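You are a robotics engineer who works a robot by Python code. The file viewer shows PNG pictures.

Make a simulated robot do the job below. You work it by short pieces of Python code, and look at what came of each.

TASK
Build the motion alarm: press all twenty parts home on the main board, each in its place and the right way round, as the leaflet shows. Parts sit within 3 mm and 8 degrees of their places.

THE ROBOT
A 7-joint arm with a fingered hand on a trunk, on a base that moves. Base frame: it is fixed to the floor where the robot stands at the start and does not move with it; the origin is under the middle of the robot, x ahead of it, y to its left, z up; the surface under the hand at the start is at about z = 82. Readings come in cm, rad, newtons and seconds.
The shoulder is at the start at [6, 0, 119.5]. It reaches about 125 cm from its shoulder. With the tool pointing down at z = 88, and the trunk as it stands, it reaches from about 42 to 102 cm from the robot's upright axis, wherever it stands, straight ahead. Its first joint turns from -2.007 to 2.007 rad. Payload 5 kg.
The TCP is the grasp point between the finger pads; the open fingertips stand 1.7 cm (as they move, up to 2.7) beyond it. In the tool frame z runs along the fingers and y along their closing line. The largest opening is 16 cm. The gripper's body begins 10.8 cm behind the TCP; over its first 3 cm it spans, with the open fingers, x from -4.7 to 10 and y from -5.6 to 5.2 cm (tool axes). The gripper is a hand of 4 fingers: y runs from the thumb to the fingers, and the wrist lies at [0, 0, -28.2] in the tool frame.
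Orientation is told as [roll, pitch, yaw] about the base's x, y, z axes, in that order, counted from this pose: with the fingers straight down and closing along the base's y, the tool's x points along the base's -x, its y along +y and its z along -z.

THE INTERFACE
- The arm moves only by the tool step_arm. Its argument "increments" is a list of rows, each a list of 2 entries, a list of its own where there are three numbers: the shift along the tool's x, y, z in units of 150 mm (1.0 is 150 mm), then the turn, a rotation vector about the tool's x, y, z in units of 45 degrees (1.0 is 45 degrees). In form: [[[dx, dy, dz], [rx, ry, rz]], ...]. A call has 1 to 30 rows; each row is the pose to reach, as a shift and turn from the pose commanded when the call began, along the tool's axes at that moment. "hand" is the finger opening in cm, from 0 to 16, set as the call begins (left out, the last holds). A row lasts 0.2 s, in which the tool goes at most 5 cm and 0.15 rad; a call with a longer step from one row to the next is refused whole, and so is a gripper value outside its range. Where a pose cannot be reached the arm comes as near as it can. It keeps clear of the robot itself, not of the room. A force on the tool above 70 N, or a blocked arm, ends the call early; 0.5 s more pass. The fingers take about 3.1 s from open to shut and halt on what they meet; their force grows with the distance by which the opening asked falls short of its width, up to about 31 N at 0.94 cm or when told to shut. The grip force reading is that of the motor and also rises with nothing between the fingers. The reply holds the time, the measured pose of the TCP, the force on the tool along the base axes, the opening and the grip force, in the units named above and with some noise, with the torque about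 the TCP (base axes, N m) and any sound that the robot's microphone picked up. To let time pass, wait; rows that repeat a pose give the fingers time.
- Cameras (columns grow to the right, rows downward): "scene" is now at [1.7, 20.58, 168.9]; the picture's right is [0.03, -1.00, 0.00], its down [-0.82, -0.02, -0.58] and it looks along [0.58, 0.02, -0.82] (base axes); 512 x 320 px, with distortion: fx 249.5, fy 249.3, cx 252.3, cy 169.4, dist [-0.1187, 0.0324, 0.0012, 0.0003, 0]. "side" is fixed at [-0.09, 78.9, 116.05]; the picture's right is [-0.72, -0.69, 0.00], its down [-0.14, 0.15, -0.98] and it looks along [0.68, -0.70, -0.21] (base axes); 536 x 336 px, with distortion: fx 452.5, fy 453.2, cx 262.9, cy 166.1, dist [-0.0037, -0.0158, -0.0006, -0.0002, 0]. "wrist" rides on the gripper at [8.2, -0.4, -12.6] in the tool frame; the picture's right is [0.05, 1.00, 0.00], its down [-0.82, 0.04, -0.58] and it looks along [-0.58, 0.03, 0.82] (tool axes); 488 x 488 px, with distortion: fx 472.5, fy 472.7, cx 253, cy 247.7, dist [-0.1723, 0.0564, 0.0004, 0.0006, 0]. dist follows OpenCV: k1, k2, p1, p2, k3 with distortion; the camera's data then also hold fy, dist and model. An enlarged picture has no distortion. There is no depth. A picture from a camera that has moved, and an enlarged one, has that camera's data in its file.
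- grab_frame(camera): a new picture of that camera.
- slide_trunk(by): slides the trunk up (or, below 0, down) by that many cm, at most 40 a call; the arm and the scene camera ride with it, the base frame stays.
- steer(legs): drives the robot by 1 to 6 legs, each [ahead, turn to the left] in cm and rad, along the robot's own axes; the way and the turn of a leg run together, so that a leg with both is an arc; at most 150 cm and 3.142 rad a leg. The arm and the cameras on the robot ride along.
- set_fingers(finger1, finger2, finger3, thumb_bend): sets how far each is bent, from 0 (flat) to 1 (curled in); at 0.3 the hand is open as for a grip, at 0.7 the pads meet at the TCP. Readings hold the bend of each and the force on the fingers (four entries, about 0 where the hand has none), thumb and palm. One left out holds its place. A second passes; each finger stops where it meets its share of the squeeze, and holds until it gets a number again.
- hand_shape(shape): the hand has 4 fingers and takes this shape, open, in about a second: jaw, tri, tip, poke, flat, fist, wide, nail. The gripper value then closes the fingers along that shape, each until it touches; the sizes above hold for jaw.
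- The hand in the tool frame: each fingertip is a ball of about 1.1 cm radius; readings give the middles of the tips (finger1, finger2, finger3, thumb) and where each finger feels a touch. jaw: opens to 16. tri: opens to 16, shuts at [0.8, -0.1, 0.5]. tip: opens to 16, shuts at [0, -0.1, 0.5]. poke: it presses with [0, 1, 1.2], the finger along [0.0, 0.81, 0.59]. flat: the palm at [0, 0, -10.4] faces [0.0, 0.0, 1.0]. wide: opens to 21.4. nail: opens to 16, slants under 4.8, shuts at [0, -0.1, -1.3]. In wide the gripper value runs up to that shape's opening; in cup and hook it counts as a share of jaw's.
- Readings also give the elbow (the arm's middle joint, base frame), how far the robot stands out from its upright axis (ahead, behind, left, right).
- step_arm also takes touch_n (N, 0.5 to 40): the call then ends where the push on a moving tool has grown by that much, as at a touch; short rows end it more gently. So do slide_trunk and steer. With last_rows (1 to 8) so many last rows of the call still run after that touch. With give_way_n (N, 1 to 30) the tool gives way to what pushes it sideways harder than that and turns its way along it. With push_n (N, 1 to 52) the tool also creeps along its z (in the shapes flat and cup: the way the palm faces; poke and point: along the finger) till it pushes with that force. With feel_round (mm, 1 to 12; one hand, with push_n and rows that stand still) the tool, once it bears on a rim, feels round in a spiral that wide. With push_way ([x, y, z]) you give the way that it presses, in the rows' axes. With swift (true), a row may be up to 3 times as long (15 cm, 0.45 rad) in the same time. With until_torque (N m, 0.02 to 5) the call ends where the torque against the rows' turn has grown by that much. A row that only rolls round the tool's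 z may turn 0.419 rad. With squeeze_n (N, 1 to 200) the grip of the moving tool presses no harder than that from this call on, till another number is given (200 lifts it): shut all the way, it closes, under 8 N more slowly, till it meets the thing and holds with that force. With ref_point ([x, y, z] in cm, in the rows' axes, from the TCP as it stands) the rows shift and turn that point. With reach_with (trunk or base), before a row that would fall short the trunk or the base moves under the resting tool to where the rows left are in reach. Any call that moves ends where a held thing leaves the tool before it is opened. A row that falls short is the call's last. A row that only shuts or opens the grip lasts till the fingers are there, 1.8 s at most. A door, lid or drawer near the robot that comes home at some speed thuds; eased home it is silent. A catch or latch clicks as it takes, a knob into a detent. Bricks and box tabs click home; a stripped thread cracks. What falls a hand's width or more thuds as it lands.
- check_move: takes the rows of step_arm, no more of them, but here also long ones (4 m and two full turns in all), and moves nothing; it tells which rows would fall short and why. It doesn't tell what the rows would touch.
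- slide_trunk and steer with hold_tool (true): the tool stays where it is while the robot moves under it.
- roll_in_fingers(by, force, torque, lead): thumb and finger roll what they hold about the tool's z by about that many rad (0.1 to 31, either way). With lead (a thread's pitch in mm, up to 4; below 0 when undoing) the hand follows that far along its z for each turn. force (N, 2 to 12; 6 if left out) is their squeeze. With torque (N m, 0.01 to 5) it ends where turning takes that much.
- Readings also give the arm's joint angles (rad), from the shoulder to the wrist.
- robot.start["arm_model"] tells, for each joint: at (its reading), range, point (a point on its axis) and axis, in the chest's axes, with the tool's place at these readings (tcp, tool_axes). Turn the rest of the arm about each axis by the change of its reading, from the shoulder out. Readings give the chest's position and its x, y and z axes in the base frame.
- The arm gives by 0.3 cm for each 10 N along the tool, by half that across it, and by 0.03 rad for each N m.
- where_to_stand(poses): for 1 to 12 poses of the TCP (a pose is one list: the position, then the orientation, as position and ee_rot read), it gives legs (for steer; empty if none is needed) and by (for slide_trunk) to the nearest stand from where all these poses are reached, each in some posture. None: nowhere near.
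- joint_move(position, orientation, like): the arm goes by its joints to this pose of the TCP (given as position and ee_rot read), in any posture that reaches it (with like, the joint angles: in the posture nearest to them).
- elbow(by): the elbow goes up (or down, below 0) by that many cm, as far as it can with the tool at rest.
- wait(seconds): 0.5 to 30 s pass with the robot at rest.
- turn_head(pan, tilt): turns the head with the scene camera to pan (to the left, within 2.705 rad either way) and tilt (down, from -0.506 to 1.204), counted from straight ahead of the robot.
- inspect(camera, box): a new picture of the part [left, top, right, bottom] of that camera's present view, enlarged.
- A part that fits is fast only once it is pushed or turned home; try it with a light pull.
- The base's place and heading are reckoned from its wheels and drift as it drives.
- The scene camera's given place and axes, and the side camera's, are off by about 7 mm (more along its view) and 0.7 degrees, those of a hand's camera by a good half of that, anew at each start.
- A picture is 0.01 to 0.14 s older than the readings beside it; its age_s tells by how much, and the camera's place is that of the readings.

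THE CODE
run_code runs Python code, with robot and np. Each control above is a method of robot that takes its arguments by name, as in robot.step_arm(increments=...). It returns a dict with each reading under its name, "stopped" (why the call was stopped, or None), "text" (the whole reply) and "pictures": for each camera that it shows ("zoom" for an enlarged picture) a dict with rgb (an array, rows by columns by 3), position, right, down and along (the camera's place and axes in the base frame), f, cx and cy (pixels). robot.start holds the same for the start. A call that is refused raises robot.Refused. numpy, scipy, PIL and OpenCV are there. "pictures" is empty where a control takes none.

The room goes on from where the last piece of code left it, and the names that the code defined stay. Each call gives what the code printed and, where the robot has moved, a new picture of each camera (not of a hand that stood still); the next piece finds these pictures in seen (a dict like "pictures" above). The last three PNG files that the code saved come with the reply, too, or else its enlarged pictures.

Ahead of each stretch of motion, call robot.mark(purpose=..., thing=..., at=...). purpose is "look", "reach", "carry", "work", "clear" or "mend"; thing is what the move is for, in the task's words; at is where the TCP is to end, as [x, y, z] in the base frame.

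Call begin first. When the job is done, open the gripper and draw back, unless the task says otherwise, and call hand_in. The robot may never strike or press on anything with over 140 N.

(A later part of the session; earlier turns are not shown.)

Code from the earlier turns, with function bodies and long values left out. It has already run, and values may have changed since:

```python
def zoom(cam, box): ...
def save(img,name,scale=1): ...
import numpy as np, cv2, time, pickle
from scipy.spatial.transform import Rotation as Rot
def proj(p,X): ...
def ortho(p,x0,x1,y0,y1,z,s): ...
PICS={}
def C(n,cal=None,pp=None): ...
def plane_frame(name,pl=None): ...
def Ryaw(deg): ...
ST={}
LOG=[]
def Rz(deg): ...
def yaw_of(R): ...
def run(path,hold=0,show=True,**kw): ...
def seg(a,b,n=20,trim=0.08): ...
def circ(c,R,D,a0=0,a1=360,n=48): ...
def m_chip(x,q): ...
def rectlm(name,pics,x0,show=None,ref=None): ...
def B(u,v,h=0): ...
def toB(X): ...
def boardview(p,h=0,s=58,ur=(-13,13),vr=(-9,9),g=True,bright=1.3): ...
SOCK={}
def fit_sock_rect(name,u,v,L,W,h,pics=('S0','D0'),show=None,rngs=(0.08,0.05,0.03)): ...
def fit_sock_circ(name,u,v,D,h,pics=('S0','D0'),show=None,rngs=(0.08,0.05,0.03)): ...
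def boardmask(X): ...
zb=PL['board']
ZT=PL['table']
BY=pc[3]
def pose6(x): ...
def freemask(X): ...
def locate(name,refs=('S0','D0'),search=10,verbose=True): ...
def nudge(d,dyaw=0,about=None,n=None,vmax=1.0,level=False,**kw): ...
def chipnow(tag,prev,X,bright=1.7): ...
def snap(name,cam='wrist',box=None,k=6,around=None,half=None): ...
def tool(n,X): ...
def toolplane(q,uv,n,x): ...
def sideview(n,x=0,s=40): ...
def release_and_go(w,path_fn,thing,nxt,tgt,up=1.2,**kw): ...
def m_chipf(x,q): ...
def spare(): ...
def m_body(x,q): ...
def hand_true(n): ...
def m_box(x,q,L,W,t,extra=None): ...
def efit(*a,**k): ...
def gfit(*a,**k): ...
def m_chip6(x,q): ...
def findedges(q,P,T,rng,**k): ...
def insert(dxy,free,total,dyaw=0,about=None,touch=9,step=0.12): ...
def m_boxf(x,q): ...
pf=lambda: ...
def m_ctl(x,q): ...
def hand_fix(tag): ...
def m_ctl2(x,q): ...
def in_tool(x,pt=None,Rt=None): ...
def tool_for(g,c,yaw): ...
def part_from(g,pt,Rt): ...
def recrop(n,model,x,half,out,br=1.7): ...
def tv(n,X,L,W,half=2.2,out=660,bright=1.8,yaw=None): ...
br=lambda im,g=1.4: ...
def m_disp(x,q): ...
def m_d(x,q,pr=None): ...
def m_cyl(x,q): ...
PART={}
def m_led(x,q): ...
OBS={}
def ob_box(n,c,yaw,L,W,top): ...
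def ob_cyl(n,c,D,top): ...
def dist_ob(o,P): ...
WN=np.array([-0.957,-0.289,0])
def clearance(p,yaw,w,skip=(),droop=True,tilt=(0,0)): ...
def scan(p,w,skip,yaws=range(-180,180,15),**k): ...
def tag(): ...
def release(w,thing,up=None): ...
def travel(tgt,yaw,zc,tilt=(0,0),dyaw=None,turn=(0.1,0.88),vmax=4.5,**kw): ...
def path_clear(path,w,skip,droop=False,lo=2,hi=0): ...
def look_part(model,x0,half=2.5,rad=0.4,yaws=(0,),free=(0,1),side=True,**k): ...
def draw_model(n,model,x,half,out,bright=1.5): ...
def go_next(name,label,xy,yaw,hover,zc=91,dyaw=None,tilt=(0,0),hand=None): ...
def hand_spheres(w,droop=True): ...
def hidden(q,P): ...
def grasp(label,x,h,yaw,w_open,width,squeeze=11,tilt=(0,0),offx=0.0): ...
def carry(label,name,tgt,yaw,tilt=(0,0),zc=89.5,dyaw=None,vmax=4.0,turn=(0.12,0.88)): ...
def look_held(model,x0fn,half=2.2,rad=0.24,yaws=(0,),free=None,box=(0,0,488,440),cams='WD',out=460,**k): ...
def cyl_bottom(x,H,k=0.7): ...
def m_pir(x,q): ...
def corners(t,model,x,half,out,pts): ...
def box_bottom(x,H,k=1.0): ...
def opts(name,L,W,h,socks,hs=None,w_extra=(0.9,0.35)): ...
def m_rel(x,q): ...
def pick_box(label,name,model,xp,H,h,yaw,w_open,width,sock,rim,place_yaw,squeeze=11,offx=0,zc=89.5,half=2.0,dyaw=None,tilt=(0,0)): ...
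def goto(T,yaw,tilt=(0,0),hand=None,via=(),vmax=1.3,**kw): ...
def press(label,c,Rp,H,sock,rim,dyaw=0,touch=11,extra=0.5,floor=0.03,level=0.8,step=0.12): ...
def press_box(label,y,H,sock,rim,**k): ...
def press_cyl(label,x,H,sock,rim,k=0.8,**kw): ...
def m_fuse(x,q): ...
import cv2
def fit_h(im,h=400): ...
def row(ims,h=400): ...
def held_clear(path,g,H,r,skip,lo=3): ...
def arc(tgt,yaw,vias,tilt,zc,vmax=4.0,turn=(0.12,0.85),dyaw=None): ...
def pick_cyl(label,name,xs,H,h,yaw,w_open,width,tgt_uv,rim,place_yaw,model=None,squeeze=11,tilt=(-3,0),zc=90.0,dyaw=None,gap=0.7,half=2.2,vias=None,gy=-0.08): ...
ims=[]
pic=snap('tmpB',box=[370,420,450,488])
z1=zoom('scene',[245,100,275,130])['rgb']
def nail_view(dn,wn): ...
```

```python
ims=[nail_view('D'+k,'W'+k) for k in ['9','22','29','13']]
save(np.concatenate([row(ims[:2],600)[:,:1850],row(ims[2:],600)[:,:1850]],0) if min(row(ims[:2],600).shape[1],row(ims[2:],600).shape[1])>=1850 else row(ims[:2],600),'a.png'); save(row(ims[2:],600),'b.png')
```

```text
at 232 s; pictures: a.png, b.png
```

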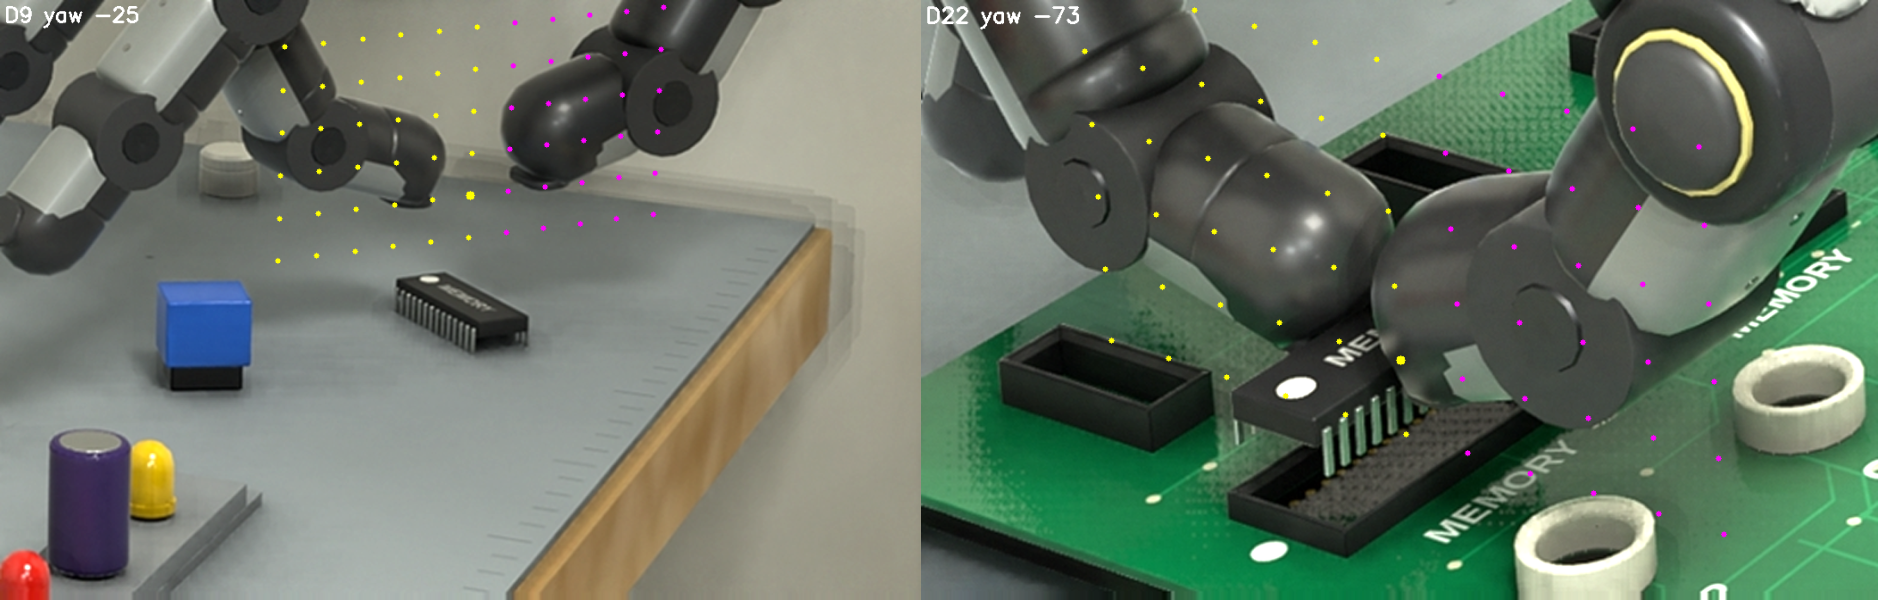

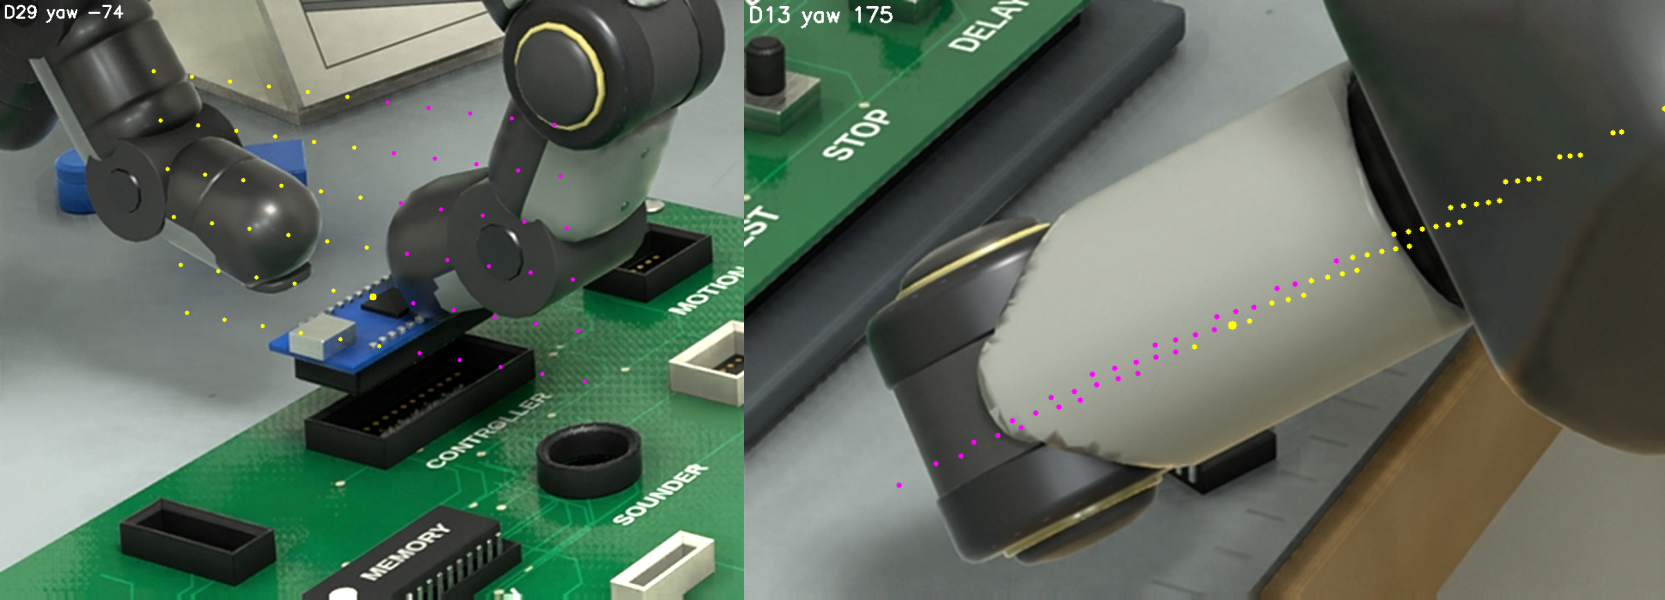

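```python
t=tag(); snap('W'+t,box=[0,0,488,440]); locate('W'+t); pt,Rt=hand_true('W'+t)
snap('D'+t,'side',around=ST['p']+[0,0,2],half=8); qd=C('D'+t)
print(ST['r']['fingertips'],ST['r']['gripper_width'])
# rectify onto the tool's y-z plane
S_=70; ys_=np.arange(7,-7,-1/S_); zs_=np.arange(-8,3,1/S_); Yg,Zg=np.meshgrid(ys_,zs_)
P_=pt+np.stack([0*Yg,Yg,Zg],-1)@Rt.T; uv=proj(qd,P_).astype(np.float32)
im=cv2.remap(qd['rgb'],uv[...,0],uv[...,1],cv2.INTER_CUBIC); im=np.clip(im*2.0,0,255).astype(np.uint8)
for s_ in hand_spheres(ST['r']['gripper_width']):
    if s_[4] in 'ft': cv2.circle(im,(int((7-s_[1])*S_),int((s_[2]+8)*S_)),int(s_[3]*S_),(255,255,0),1)
for yy in range(-6,7):
    for zz in range(-7,3): cv2.circle(im,(int((7-yy)*S_),int((zz+8)*S_)),2 if (yy or zz) else 5,(255,0,255),-1)
save(im,'a.png')
```

```text
located W63 583 rms 0.0074 span [18.4 16.2] [ 0.1332 -0.0837 -0.031   0.0012  0.0025  0.0001]
[[2.98, 9.78, 0.38], [0.03, 1.79, 0.6], [-2.99, 9.83, 0.43], [-0.03, -2.03, 0.36]] 1.62
at 232 s; pictures: a.png
```

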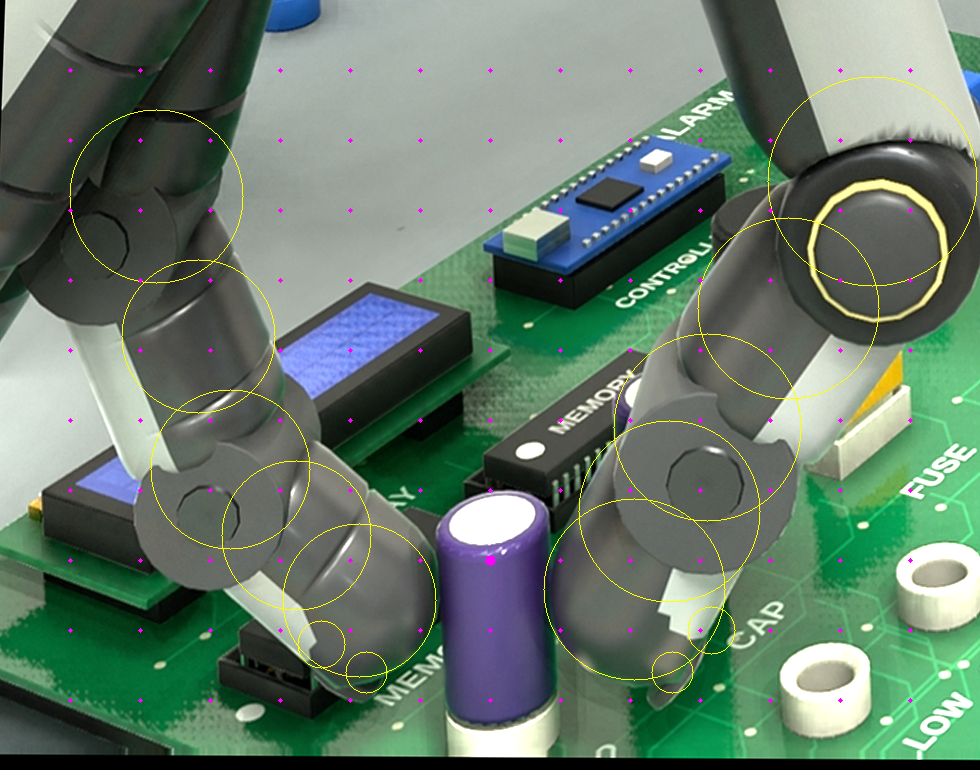

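```python
def hand_spheres(w,droop=True):
    yf=w/2+1.05; yt=-(w/2+1.25)
    S=[(0,yf-0.1,1.6,0.3,'f'),(0,yf+0.55,1.2,0.35,'f'),(0,yt-0.45,1.65,0.3,'t'),(0,yt-1.0,1.0,0.35,'t')]
    def cap(a,b,ra,rb,n,tg_,x=0):
        for f in np.linspace(0,1,n): S.append((x,a[0]+(b[0]-a[0])*f,a[1]+(b[1]-a[1])*f,ra+(rb-ra)*f,tg_))
    cap((yf,0.58),(yf+1.9,-1.25),1.1,1.12,6,'f'); cap((yf+1.9,-1.25),(yf+3.0,-5.0),1.12,1.25,4,'f'); cap((yf+3.0,-5.0),(yf+1.5,-11),1.25,1.4,4,'f')
    cap((yt,0.42),(yt-1.05,-1.8),1.3,1.33,5,'t'); cap((yt-1.05,-1.8),(yt-3.4,-5.3),1.33,1.5,5,'t'); cap((yt-3.4,-5.3),(yt-2,-11),1.5,1.7,4,'t')
    tips=[(12.45,-1.45),(11.2,-0.5)]+([(10.3,0.05),(9.5,0.45)] if droop else [])
    for sx in (3,-3):
        for y_,z_ in tips: S.append((sx,y_,z_,1.12,'s'))
        S+=[(sx,9.3,-1.9 if droop else -3,1.1,'s'),(sx,7.7,-5.2,1.2,'s')]
    S+=[(8.7,-0.5,-13,2.3,'cam'),(0,0,-15,6,'body'),(0,0,-28,7.5,'wrist')]
    return S
def Rtool(yaw,tilt): return Ryaw(yaw)@Rot.from_rotvec(np.radians([*tilt,0])).as_matrix()
def cl_at(c,hb,yaw,w,skip,pitch=0,droop=False,roll=-2.7):
    R=Rtool(yaw,(roll,pitch)); p=np.array([c[0],c[1],hb])-R@np.array([0,0,0.5])
    return clearance(p,yaw,w,skip,droop,(roll,pitch))
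GR={'W':(0,1.37),'L':(90,2.0),'D+':(56,2.4),'D-':(-56,2.4)}
nm=lambda y:(y+220)%360-220
for n in ('tA','tB'):
    for gname,(dy_,w_) in GR.items():
        for fl in (0,180):
            yw=nm(PART[n][3]+dy_+fl); o=[(pc,)+cl_at(PART[n],ZT+1.6,yw,w_+0.7,[n],pc) for pc in (-20,-10,0,10,20)]
            if max(a[1] for a in o)>0: print(n,gname,round(yw),o)
for s_ in ('zA','zB'):
  for other in (0,1):
    on='zB' if s_=='zA' else 'zA'
    if other: ob_box('tmp',B(*SOCK[on][:2]),BY,2.0,1.37,zb+1.79)
    for gname,(dy_,w_) in GR.items():
        for fl in (0,180):
            yw=nm(BY+dy_+fl); o=[(pc,)+cl_at(B(*SOCK[s_][:2]),zb+1.5,yw,w_-0.1,['s_'+s_],pc) for pc in (-12,0,12)]
            if max(a[1] for a in o)>-0.3: print(s_,'second' if other else 'first',gname,round(yw),o)
    OBS.pop('tmp',None)
```

```text
tA W 5 [(-20, 4.27, 'blue/t'), (-10, 4.23, 'blue/t'), (0, 4.11, 'blue/t'), (10, 3.91, 'blue/t'), (20, 3.59, 'blue/t')]
tA W -175 [(-20, 0.68, 'leaflet/s'), (-10, 1.02, 'leaflet/s'), (0, 1.44, 'leaflet/s'), (10, 1.92, 'leaflet/s'), (20, 2.45, 'leaflet/s')]
tA L -85 [(-20, 3.23, 'tB/s'), (-10, 2.73, 'tB/s'), (0, 2.24, 'tB/s'), (10, 1.79, 'tB/s'), (20, 1.41, 'tB/s')]
tA D+ 61 [(-20, -0.6, 'disp/s'), (-10, -0.09, 'disp2/s'), (0, 0.3, 'disp/s'), (10, 0.74, 'disp/s'), (20, 1.24, 'disp/s')]
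tA D+ -119 [(-20, 1.32, 'leaflet/s'), (-10, 0.89, 'leaflet/s'), (0, 0.53, 'leaflet/s'), (10, 0.24, 'leaflet/s'), (20, 0.03, 'leaflet/s')]
tA D- -51 [(-20, 5.11, 'ctrl/t'), (-10, 5.53, 'mat/t'), (0, 5.76, 'mat/t'), (10, 5.92, 'mat/t'), (20, 5.45, 'leaflet/body')]
tA D- 129 [(-20, 0.19, 'leaflet/cam'), (-10, 0.12, 'ctrl/s'), (0, -0.39, 'ctrl/s'), (10, -0.88, 'ctrl/s'), (20, -0.97, 'ctrl/s')]
zA first L 17 [(-12, -0.06, 's_zB/t'), (0, -0.07, 's_zB/t'), (12, -0.06, 's_zB/t')]
zA first L -163 [(-12, 0.25, 's_zB/f'), (0, 0.24, 's_zB/f'), (12, 0.25, 's_zB/f')]
zA first D+ -17 [(-12, 0.25, 's_zB/t'), (0, 0.25, 's_zB/t'), (12, 0.24, 's_zB/t')]
zA first D+ -197 [(-12, 0.29, 'board/t'), (0, 0.27, 'board/t'), (12, 0.29, 'board/t')]
zA first D- -129 [(-12, 0.18, 'relB/f'), (0, 0.27, 'board/t'), (12, 0.29, 'board/t')]
zA first D- 51 [(-12, 0.24, 's_zB/t'), (0, 0.25, 's_zB/t'), (12, 0.25, 's_zB/t')]
zA second D+ -17 [(-12, 0.07, 'tmp/t'), (0, -0.03, 'tmp/t'), (12, -0.14, 'tmp/t')]
zA second D+ -197 [(-12, 0.07, 'tmp/f'), (0, 0.2, 'tmp/f'), (12, 0.27, 'tmp/f')]
zA second D- -129 [(-12, 0.18, 'relB/f'), (0, 0.21, 'tmp/f'), (12, 0.07, 'tmp/f')]
zA second D- 51 [(-12, -0.14, 'tmp/t'), (0, -0.02, 'tmp/t'), (12, 0.08, 'tmp/t')]
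zB first L 17 [(-12, 0.26, 's_zA/f'), (0, 0.25, 's_zA/f'), (12, 0.26, 's_zA/f')]
zB first L -163 [(-12, -0.06, 's_zA/t'), (0, -0.07, 's_zA/t'), (12, -0.06, 's_zA/t')]
zB first D+ -17 [(-12, 0.3, 'board/t'), (0, 0.21, 'relA/f'), (12, 0.05, 'relA/f')]
zB first D+ -197 [(-12, 0.03, 'relA/t'), (0, 0.17, 'relA/t'), (12, 0.25, 's_zA/t')]
zB first D- -129 [(-12, 0.25, 's_zA/t'), (0, 0.26, 's_zA/t'), (12, 0.26, 's_zA/t')]
zB first D- 51 [(-12, 0.29, 'board/t'), (0, 0.27, 'board/t'), (12, 0.3, 'board/t')]
zB second D+ -17 [(-12, 0.07, 'tmp/f'), (0, 0.2, 'tmp/f'), (12, 0.05, 'relA/f')]
zB second D+ -197 [(-12, 0.03, 'relA/t'), (0, -0.03, 'tmp/t'), (12, -0.14, 'tmp/t')]
zB second D- -129 [(-12, -0.14, 'tmp/t'), (0, -0.02, 'tmp/t'), (12, 0.08, 'tmp/t')]
zB second D- 51 [(-12, 0.27, 'tmp/f'), (0, 0.21, 'tmp/f'), (12, 0.07, 'tmp/f')]
at 232 s; pictures: none, as the robot has not moved
```

```python
O_,a_,b_,n_=plane_frame('leaf'); print(O_,a_,b_,n_,WN)
cs=[O_+a_*la+b_*lb for la,lb in ((-20,-16),(23,-16),(23,16),(-20,16))]; print(np.round(cs,1))
for gname,(dy_,w_) in GR.items():
    for fl in (0,180):
        yw=nm(PART['tB'][3]+dy_+fl); print(gname,round(yw),[(pc,)+cl_at(PART['tB'],ZT+1.6,yw,w_+0.7,['tB','tA'],pc) for pc in (-30,-15,0,15,30)])
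ims=[]
for nme,bx in (('S0',None),('D0',None)):
    qd=C(nme); im=qd['rgb'].copy()
    for i in range(4):
        pts=proj(qd,np.linspace(cs[i],cs[(i+1)%4],30))
        for u_,v_ in pts: cv2.circle(im,(int(u_),int(v_)),3,(255,0,255),-1)
    uv=proj(qd,PART['tB'][:3]); u0,v0=int(uv[0]),int(uv[1]); hw=330 if nme=='S0' else 700
    ims.append(np.clip(im[max(0,v0-int(hw*1.3)):v0+hw//2,max(0,u0-hw):u0+hw]*1.3,0,255).astype(np.uint8))
save(row(ims,700),'a.png')
```

```text
[84.24066413 18.         95.        ] [ 0.09520752 -0.99545745  0.        ] [-0.49738404 -0.04757079 -0.86622523] [-0.86229035 -0.08247115  0.49965374] [-0.957 -0.289  0.   ]
[[ 90.3  38.7 108.9]
 [ 94.4  -4.1 108.9]
 [ 78.5  -5.7  81.1]
 [ 74.4  37.1  81.1]]
W 6 [(-30, -1.02, 'leaflet/t'), (-15, -1.02, 'leaflet/t'), (0, -1.0, 'leaflet/t'), (15, -7.4, 'backwall/wrist'), (30, -14.16, 'backwall/wrist')]
W -174 [(-30, -14.64, 'backwall/wrist'), (-15, -7.9, 'backwall/wrist'), (0, -3.96, 'backwall/cam'), (15, -1.2, 'leaflet/s'), (30, -1.2, 'leaflet/s')]
L 96 [(-30, -6.0, 'leaflet/body'), (-15, -4.07, 'leaflet/wrist'), (0, -2.3, 'leaflet/cam'), (15, -3.08, 'backwall/wrist'), (30, -4.31, 'backwall/wrist')]
L -84 [(-30, -6.88, 'backwall/s'), (-15, -6.82, 'backwall/s'), (0, -6.71, 'backwall/s'), (15, -6.57, 'backwall/s'), (30, -6.39, 'backwall/s')]
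D+ 62 [(-30, -5.29, 'leaflet/body'), (-15, -3.3, 'leaflet/body'), (0, -1.43, 'leaflet/cam'), (15, -6.54, 'backwall/wrist'), (30, -11.34, 'backwall/wrist')]
D+ -118 [(-30, -9.52, 'backwall/wrist'), (-15, -5.26, 'backwall/s'), (0, -4.91, 'backwall/s'), (15, -4.41, 'backwall/s'), (30, -4.25, 'leaflet/body')]
D- -50 [(-30, -5.92, 'backwall/s'), (-15, -6.26, 'backwall/s'), (0, -6.55, 'backwall/s'), (15, -6.75, 'backwall/s'), (30, -6.87, 'backwall/s')]
D- 130 [(-30, -7.21, 'backwall/wrist'), (-15, -4.57, 'leaflet/wrist'), (0, -2.3, 'leaflet/cam'), (15, -1.12, 'leaflet/s'), (30, -1.12, 'leaflet/s')]
at 232 s; pictures: a.png
```

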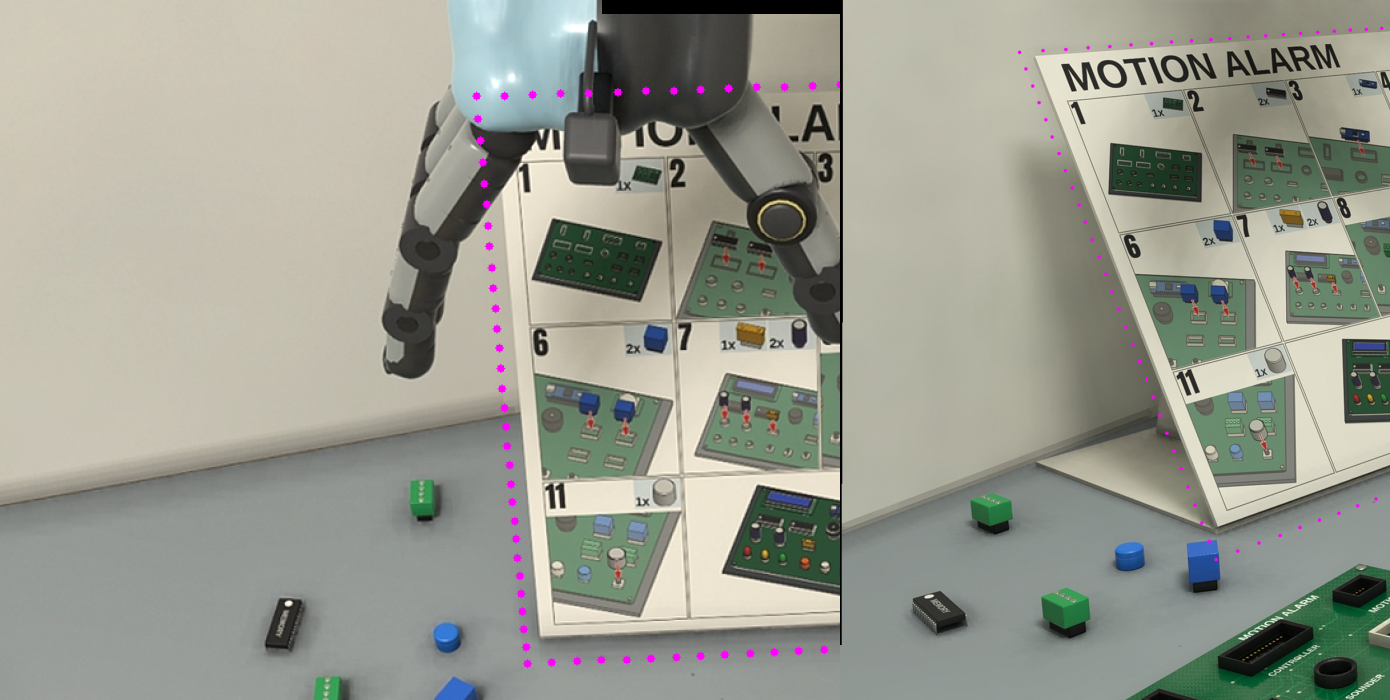

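```python
def go_next(name,label,xy,yaw,hover,zc=91,dyaw=None,tilt=(0,0),hand=None,dry=False,vias=None):
    R=Rtool(yaw,tilt); tgt=np.array([xy[0],xy[1],ZT+hover])+Ryaw(yaw)[:,1]*0.03
    path=travel(tgt,yaw,zc,tilt,dyaw) if vias is None else arc(tgt,yaw,vias,tilt,zc,vmax=4.5,dyaw=dyaw)
    print('rows',len(path),'clear',path_clear(path,hand or ST['r']['gripper_width'],[name],lo=1), [clearance(p_,yaw_of(R_),hand or ST['r']['gripper_width'],[name],False) for p_,R_ in path[:4]])
    if dry: return path
    robot.mark(purpose='reach',thing=label,at=tgt.tolist())
    return run(path,hold=1,**({} if hand is None else {'hand':hand}))
pa=go_next('tA','terminal',PART['tA'][:2],-85.3,4.6,zc=91.5,tilt=(-2.7,0),hand=2.7,dry=True)
print(np.array([toB(p_) for p_,_ in pa]).round(1).tolist())
```

```text
rows 10 clear ((0.99, 'cap1/t'), 1) [(0.43, 'cap2/f'), (0.99, 'cap1/t'), (1.85, 'cap1/t'), (4.12, 'cap1/t')]
[[-9.3, -1.6, 3.4], [-8.8, -0.7, 5.4], [-7.2, 2.1, 7.0], [-5.4, 5.4, 7.6], [-3.5, 8.7, 7.8], [-1.7, 12.1, 7.7], [0.2, 15.4, 7.1], [1.8, 18.2, 5.6], [2.4, 19.3, 3.8], [2.4, 19.4, 3.0]]
at 232 s; pictures: none, as the robot has not moved
```

```python
r=go_next('tA','green terminal',PART['tA'][:2],-85.3,4.6,zc=91.5,tilt=(-2.7,0),hand=2.8)
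m_term=lambda x,q: m_box(x,q,2.0,1.365,1.12)
xp=look_part(m_term,list(PART['tA'][:6]),half=2.2,yaws=(-3,0,3),free=(0,1,3))
```

```text
rows 10 clear ((0.99, 'cap1/t'), 1) [(0.48, 'cap2/f'), (0.99, 'cap1/t'), (1.85, 'cap1/t'), (4.09, 'cap1/t')]
t 234.8 p [69.9, 47.68, 86.41] rpy [  2.18   0.17 -85.26] F [-0.1, 0.2, 0.0] T [0.04, -0.05, -0.02] w 2.9 g 0.1 ff [0.0, 0.1, 0.0, 0.0, 0.0, 0.0] tips [-0.01, 2.32, 0.62] [0.09, -2.65, 0.48] stop None {"joints allow a turn about the tool's z of": [3.142, -4.189]}
fit [69.758 47.699 83.841  5.241  0.     0.   ] inliers [0.95]
in tool [ 0.02 -0.24  2.56] vs map [-0.13 -0.22  0.  ]
at 235 s; pictures: scene, wrist, side, a.png
```

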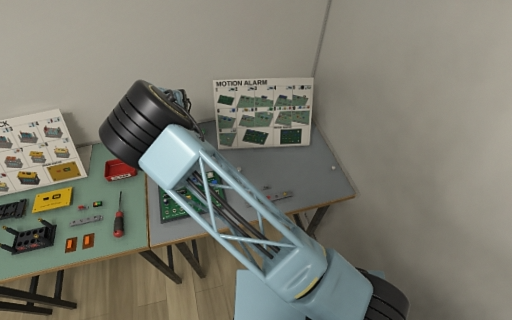

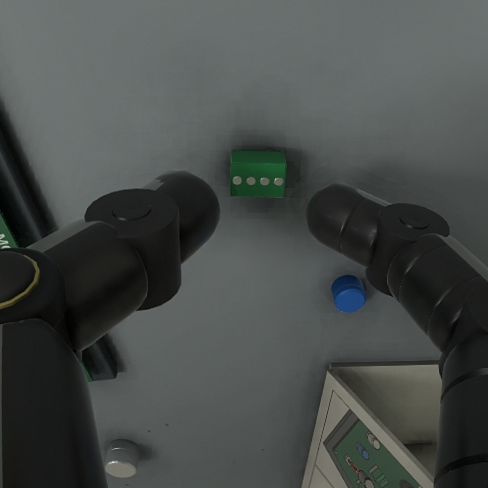

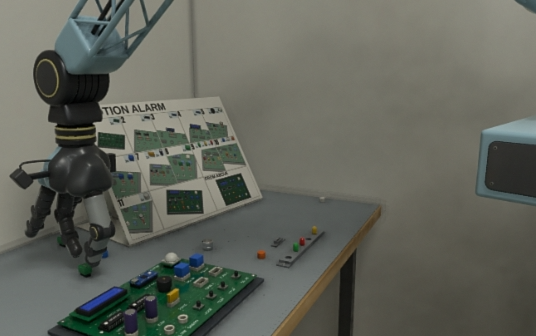

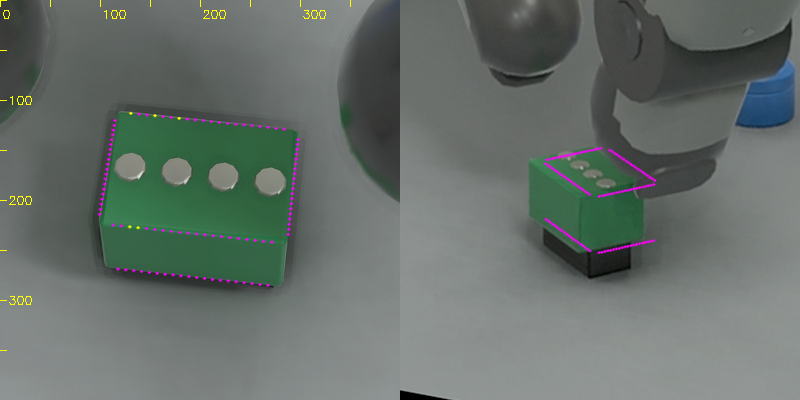

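```python
snap('Wleaf',box=[280,340,488,488])
def dry_carry(p_from,tgt,yaw,vias,tilt,zc,g,H,rad,w,skip,dyaw=None,turn=(0.12,0.85)):
    keep=ST['p'].copy(); ST['p']=np.asarray(p_from,float)
    try: pa=arc(tgt,yaw,vias,tilt,zc,dyaw=dyaw,turn=turn)
    finally: ST['p']=keep
    cl=min((clearance(p_,yaw_of(R_),w,skip,True,tilt),i) for i,(p_,R_) in enumerate(pa) if i>=2)
    print(len(pa),'held',held_clear(pa,np.asarray(g,float),H,rad,skip+['board','mat','rack'],lo=2),'hand',cl); return pa
tg=B(*SOCK['zA'][:2],0.57+1.76+0.7+0.35)
for zc_,vv in ((90,[[tg[0],tg[1],90]]),(90.5,[[tg[0],tg[1],90.5]]),(90,[B(5.8,-2.2,6.3)])):
    pa=dry_carry([xp[0],xp[1],ZT+2.1],tg,-163.15,vv,(-2.7,0),zc_,[0,0,0.35],1.76,1.1,1.9,['tA','s_zA'])
print(np.array([[*toB(p_),yaw_of(R_)] for p_,R_ in pa]).round(1).tolist())
```

```text
18 held (0.59, 'relA', 13) hand ((1.39, 's_zB/f'), 17)
18 held (0.93, 'relA', 13) hand ((1.39, 's_zB/f'), 17)
18 held (0.66, 'relA', 13) hand ((1.39, 's_zB/f'), 17)
[[2.6, 19.2, 0.7, -85.3], [2.6, 19.1, 1.3, -85.3], [2.6, 18.8, 2.3, -85.3], [2.7, 18.1, 3.6, -86.5], [2.9, 16.7, 4.7, -94.2], [3.2, 15.0, 5.5, -102.1], [3.5, 13.3, 5.9, -110.0], [3.7, 11.4, 6.2, -117.9], [4.0, 9.6, 6.3, -125.8], [4.3, 7.7, 6.3, -133.7], [4.6, 5.9, 6.3, -141.6], [4.9, 4.1, 6.1, -149.5], [5.1, 2.2, 5.9, -157.4], [5.4, 0.5, 5.5, -163.1], [5.6, -0.8, 4.9, -163.1], [5.8, -1.5, 4.2, -163.1], [5.8, -1.6, 3.6, -163.1], [5.8, -1.6, 3.4, -163.1]]
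at 235 s; pictures: 2263_zoom.png, 2264_zoom.png, 2265_zoom.png
```

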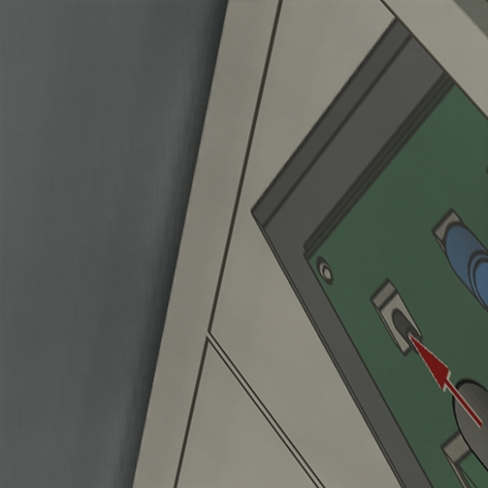

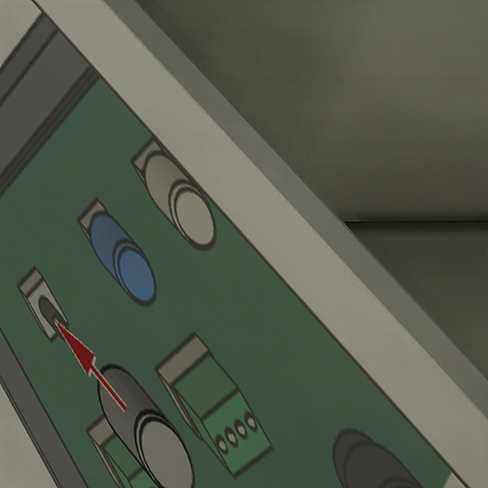

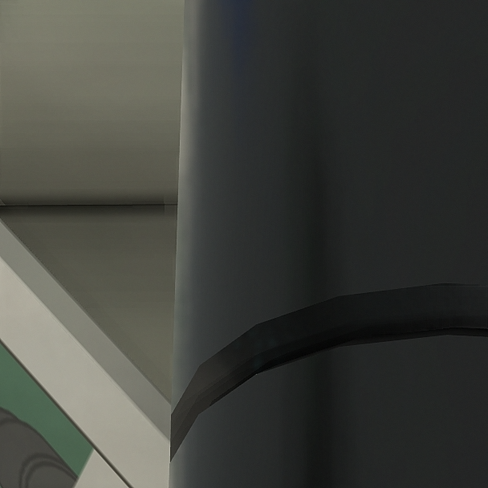

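```python
ok=grasp('green terminal',xp,2.1,xp[3]-90,2.8,2.0,squeeze=11,tilt=(-2.7,0))
print(ok,ST['p'][2]-ZT)
if ok:
    G=in_tool(xp); print(G[0].round(2)); Rp=Rz(yaw_of(ST['R'])+90); G=(G[0]*[1,0,1]+[0,-0.08,0],ST['R'].T@Rp)
    tgt,yw,tl=tool_for(G,B(*SOCK['zA'][:2],0.57+1.76+0.7),BY); tgt=tgt-np.array([0.05,0.18,0]); print(yw,tl)
    pa=arc(tgt,yw,[[tgt[0],tgt[1],90.5]],(-2.7,0),90.5); robot.mark(purpose='carry',thing='green terminal',at=tgt.tolist()); r=run(pa,hold=1)
    if not r['stopped']:
        y=look_held(m_term,lambda pt,Rt:part_from(G,pt,Rt),yaws=(-4,-2,0,2,4),half=2.0); print('yaw off',(y[3]-BY+45)%90-45,'want',SOCK['zA'])
```

```text
at [-0.06  0.15  0.09] [0.0, 0.0, 0.0, 0.0, 0.0, 0.0] None
t 237.0 p [69.73, 47.86, 84.29] rpy [  2.69   0.06 -84.86] F [0.0, -0.7, 1.3] T [0.0, 0.01, 0.02] w 1.84 g 11.0 ff [0.0, 5.6, 0.0, 0.0, 5.6, 0.0] tips [0.14, 1.8, 0.46] [0.05, -2.1, 0.37] stop None {'mean force': [0.14, 0.06, -0.03], 'touch': [None, [0.05, 0.98, 0.5], None, [0.01, -0.92, 0.42]], "joints allow a turn about the tool's z of": [3.142, -4.189]}
True 2.197824213608925
[-0.16 -0.01  0.45]
-163.14833999863626 [-2.69290141  0.05728523]
t 240.9 p [51.1, 38.51, 87.12] rpy [   2.75   -0.11 -163.06] F [0.4, -0.8, 0.7] T [0.01, -0.03, -0.02] w 1.81 g 10.7 ff [0.0, 8.9, 0.0, 0.1, 8.7, 0.1] tips [0.14, 1.8, 0.46] [0.01, -2.06, 0.34] stop None {'touch': [None, [0.02, 1.01, 0.55], None, [-0.01, -1.03, 0.42]], "joints allow a turn about the tool's z of": [1.92, -5.934]}
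located W65 237 rms 0.0086 span [13.8 12. ] [ 0.0285 -0.0846 -0.0679 -0.0003  0.001  -0.001 ]
fit [ 51.151  38.321  86.759 -72.782   1.622  -0.146] inliers [0.62, 0.37]
tag 65 in board [ 6.164 -1.364  3.072] in tool [-0.11  0.14  0.38] tcp err [ 0.11 -0.    0.01]
yaw off 0.36589233747170624 want [ 5.78961176 -1.57819939  0.56952394  2.2430015   1.34834195]
at 241 s; pictures: scene, wrist, side, a.png
```

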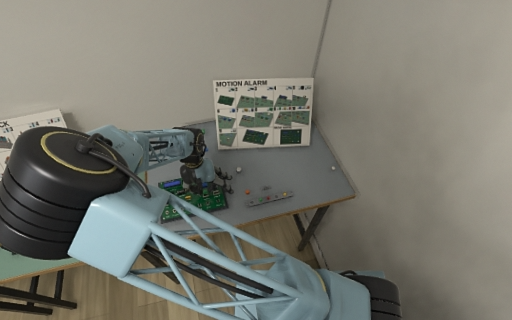

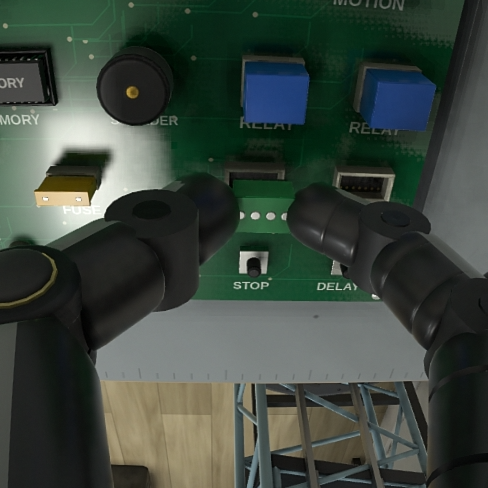

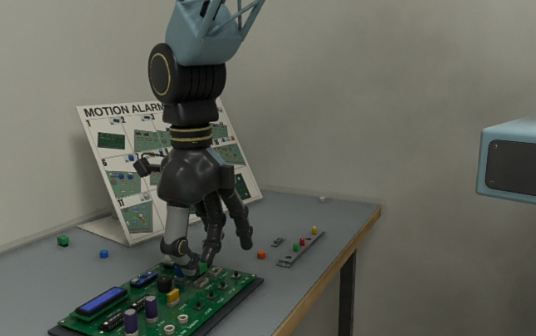

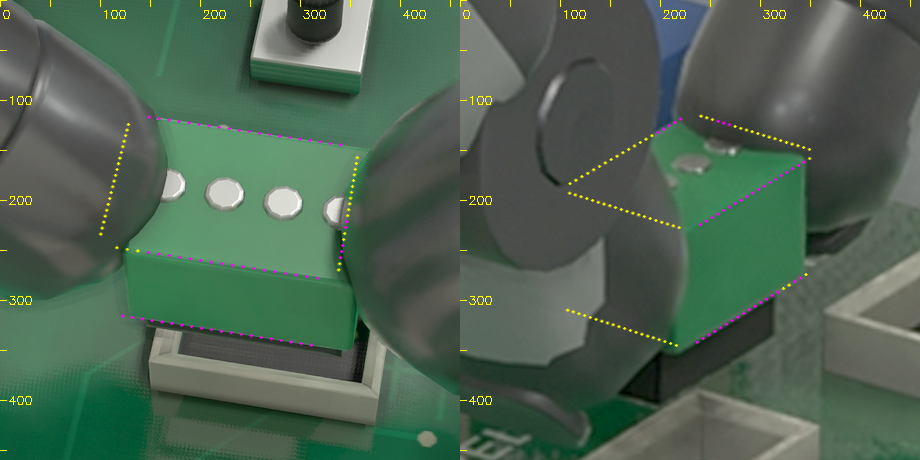

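```python
def m_term2(x,q):
    sp,dd,hh=(x[6:9] if len(x)>6 else TS)
    def ex(c,R):
        o=[circ(c+R[:,0]*sp*k+R[:,2]*hh,R,dd,0,360,20) for k in (-1.5,-0.5,0.5,1.5)]
        d=(q['position']-c)@R; s=np.sign(d[1])
        if abs(d[1])>2:
            for e in (1,-1):
                P=c+R[:,0]*e*1.0+R[:,1]*s*0.6825; o.append(seg(P-R[:,2]*0.1,P-R[:,2]*1.05,10))
        return o
    return m_box(x,q,2.0,1.365,1.12,ex)
ims=[]; xx=gfit(['W64'],m_term2,[*xp,0.5,0.33,0.02],rad=0.05,free=[0,1,3,6,7,8],show=ims,out=460,half=1.8); TS=xx[6:9]
y0=y.copy(); y0[:3]+=B(-0.22,0)-B(0,0)
y=gfit(['W65','D65'],m_term2,y0,axes=(0,1,2),rad=0.12,yaws=(-1,0,1),show=ims,out=460,bright=1.6,half=2.0)
pt,Rt=hand_true('W65'); print(toB(y[:3]).round(3),((y[:3]-pt)@Rt).round(2),'yaw off',(y[3]-BY+45)%90-45); save(row(ims,460),'a.png')
```

```text
fit [69.755 47.699 83.841  5.245  0.     0.     0.501  0.317  0.067] inliers [0.95]
fit [ 51.09   38.531  86.754 -72.883   1.273  -0.357] inliers [0.56, 0.37]
[ 5.945 -1.362  3.067] [-0.11 -0.08  0.37] yaw off 0.2649109269232355
at 241 s; pictures: a.png
```

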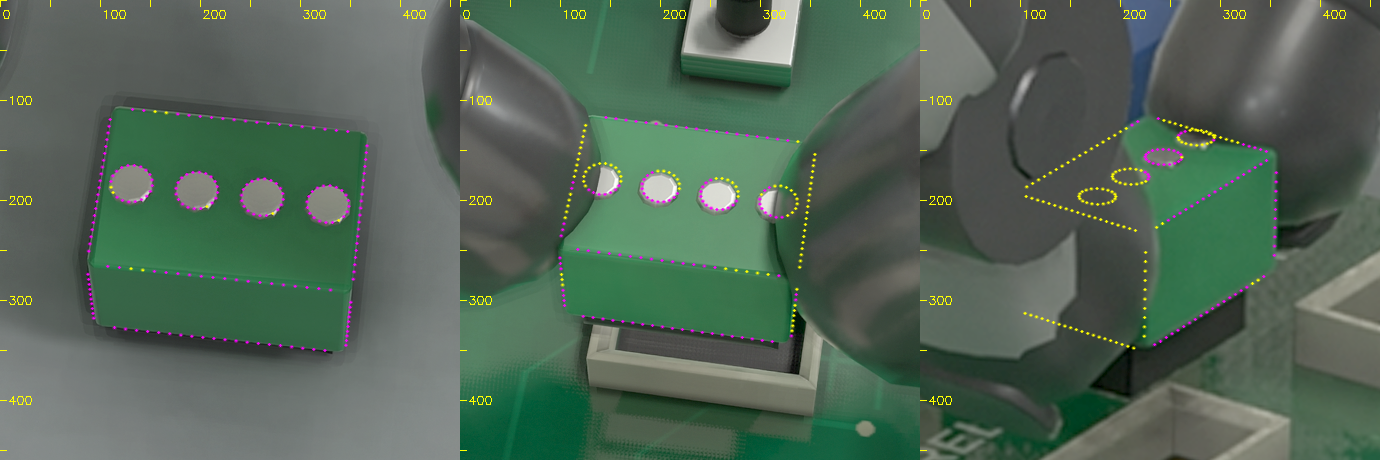

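```python
ims=[]
for s_ in ('zA','zB'):
    xs_=[*B(*SOCK[s_][:3]),BY,0,0]; mm=lambda x,q,s_=s_: m_box(x,q,SOCK[s_][3],SOCK[s_][4],0.57)
    ims.append(draw_model('W65',mm,xs_,1.8,420)); ims.append(draw_model('D65',mm,xs_,1.8,420))
save(row(ims,420),'a.png')
```

```text
at 241 s; pictures: a.png
```

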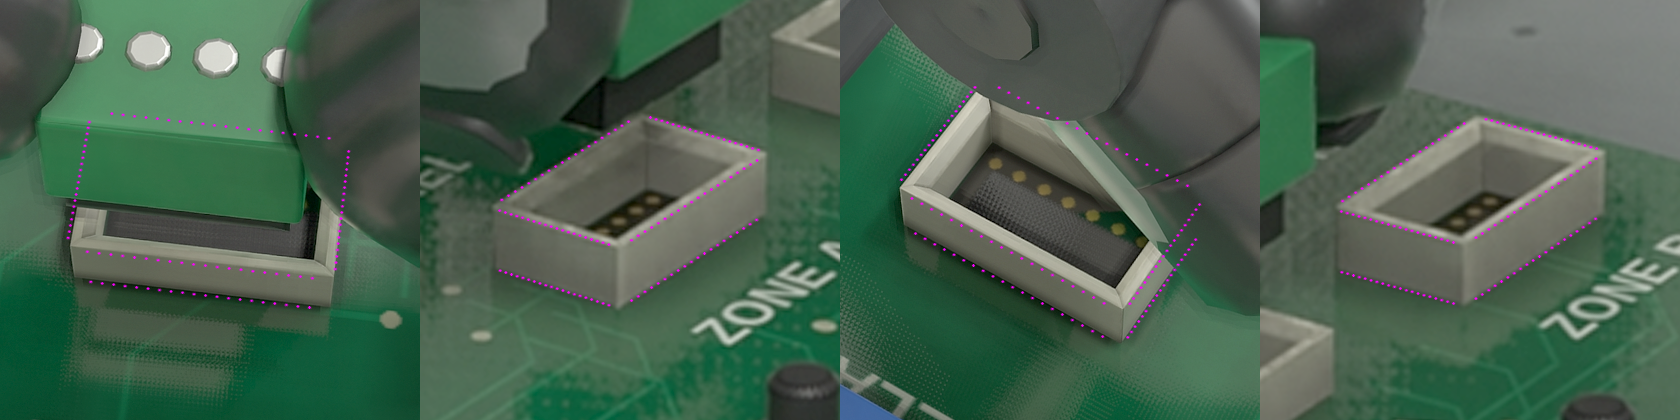

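```python
r=press_box('green terminal',y,1.76,SOCK['zA'][:2],0.57,touch=12,extra=0.6)
```

```text
shift [-0.29  0.09] level [-0.   1.1] free 0.59 to seat 1.28
t 243.9 p [50.87, 38.55, 85.61] rpy [   2.64   -0.86 -163.46] F [-0.7, -0.2, 10.0] T [-0.07, 0.01, -0.02] w 1.87 g 11.2 ff [0.1, 12.0, 0.0, 0.1, 11.2, 0.0] tips [0.14, 1.8, 0.46] [0.01, -2.06, 0.34] stop None {'touch': [None, [-0.06, 1.0, 0.56], None, [0.05, -1.03, 0.42]], "joints allow a turn about the tool's z of": [1.92, -5.934], 'heard': 'snap'}
sank 1.51 heard snap
at 244 s; pictures: scene, wrist, side
```

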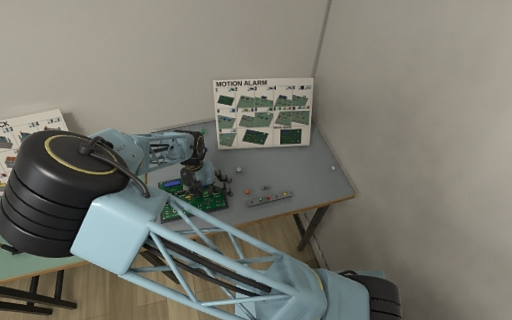

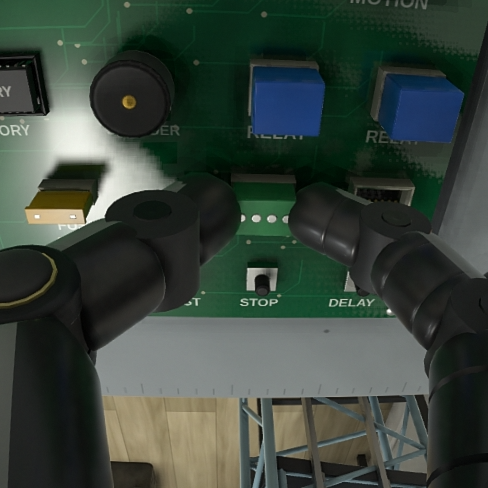

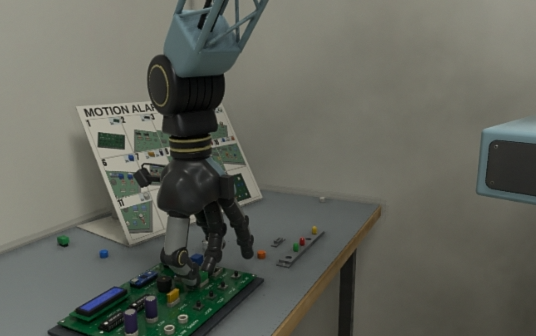

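```python
release(2.45,'green terminal')
ob_box('tA',B(*SOCK['zA'][:2]),BY,2.0,1.37,zb+1.79)
snap('Sx','scene',box=[170,70,250,160]); snap('Dx','side',box=[20,90,180,290])
ims=[]
for nme in ('Sx','Dx'):
    qd=C(nme); S_=20; la=np.arange(-26,-10,1/S_); lb=np.arange(-18,18,1/S_); LA,LB=np.meshgrid(la,lb)
    P_=O_+LA[...,None]*a_+LB[...,None]*b_; uv=proj(qd,P_).astype(np.float32)
    im=cv2.remap(qd['rgb'],uv[...,0],uv[...,1],cv2.INTER_CUBIC)
    for v_ in range(-24,-10,2): cv2.line(im,(int((v_+26)*S_),0),(int((v_+26)*S_),12),(255,0,255),1); cv2.putText(im,str(v_),(int((v_+26)*S_)-14,26),0,0.4,(255,0,255),1)
    cv2.line(im,(int(7*S_),0),(int(7*S_),im.shape[0]),(255,0,0),1); ims.append(im)
for nme in ('Sx','Dx'):
    o_=ortho(C(nme),72,98,32,62,ZT,27)
    for s_ in np.arange(0,50,0.7):
        P_=np.array([84.5,73.5])+s_*np.array([0.289,-0.957]); cv2.circle(o_,(int((62-P_[1])*27),int((98-P_[0])*27)),2,(255,0,255),-1)
    ims.append(o_)
save(row(ims[:2],720),'a.png'); save(row(ims[2:],700),'b.png')
```

```text
still touching [0.0, 0.2, 0.0, 0.1, 1.7, 0.1] 2.18
released 245.3 [50.78, 38.44, 85.57] [0.0, 0.0, 0.0, 0.0, 1.0, 0.1] 2.43 None
at 245 s; pictures: scene, wrist, side, a.png, b.png
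```

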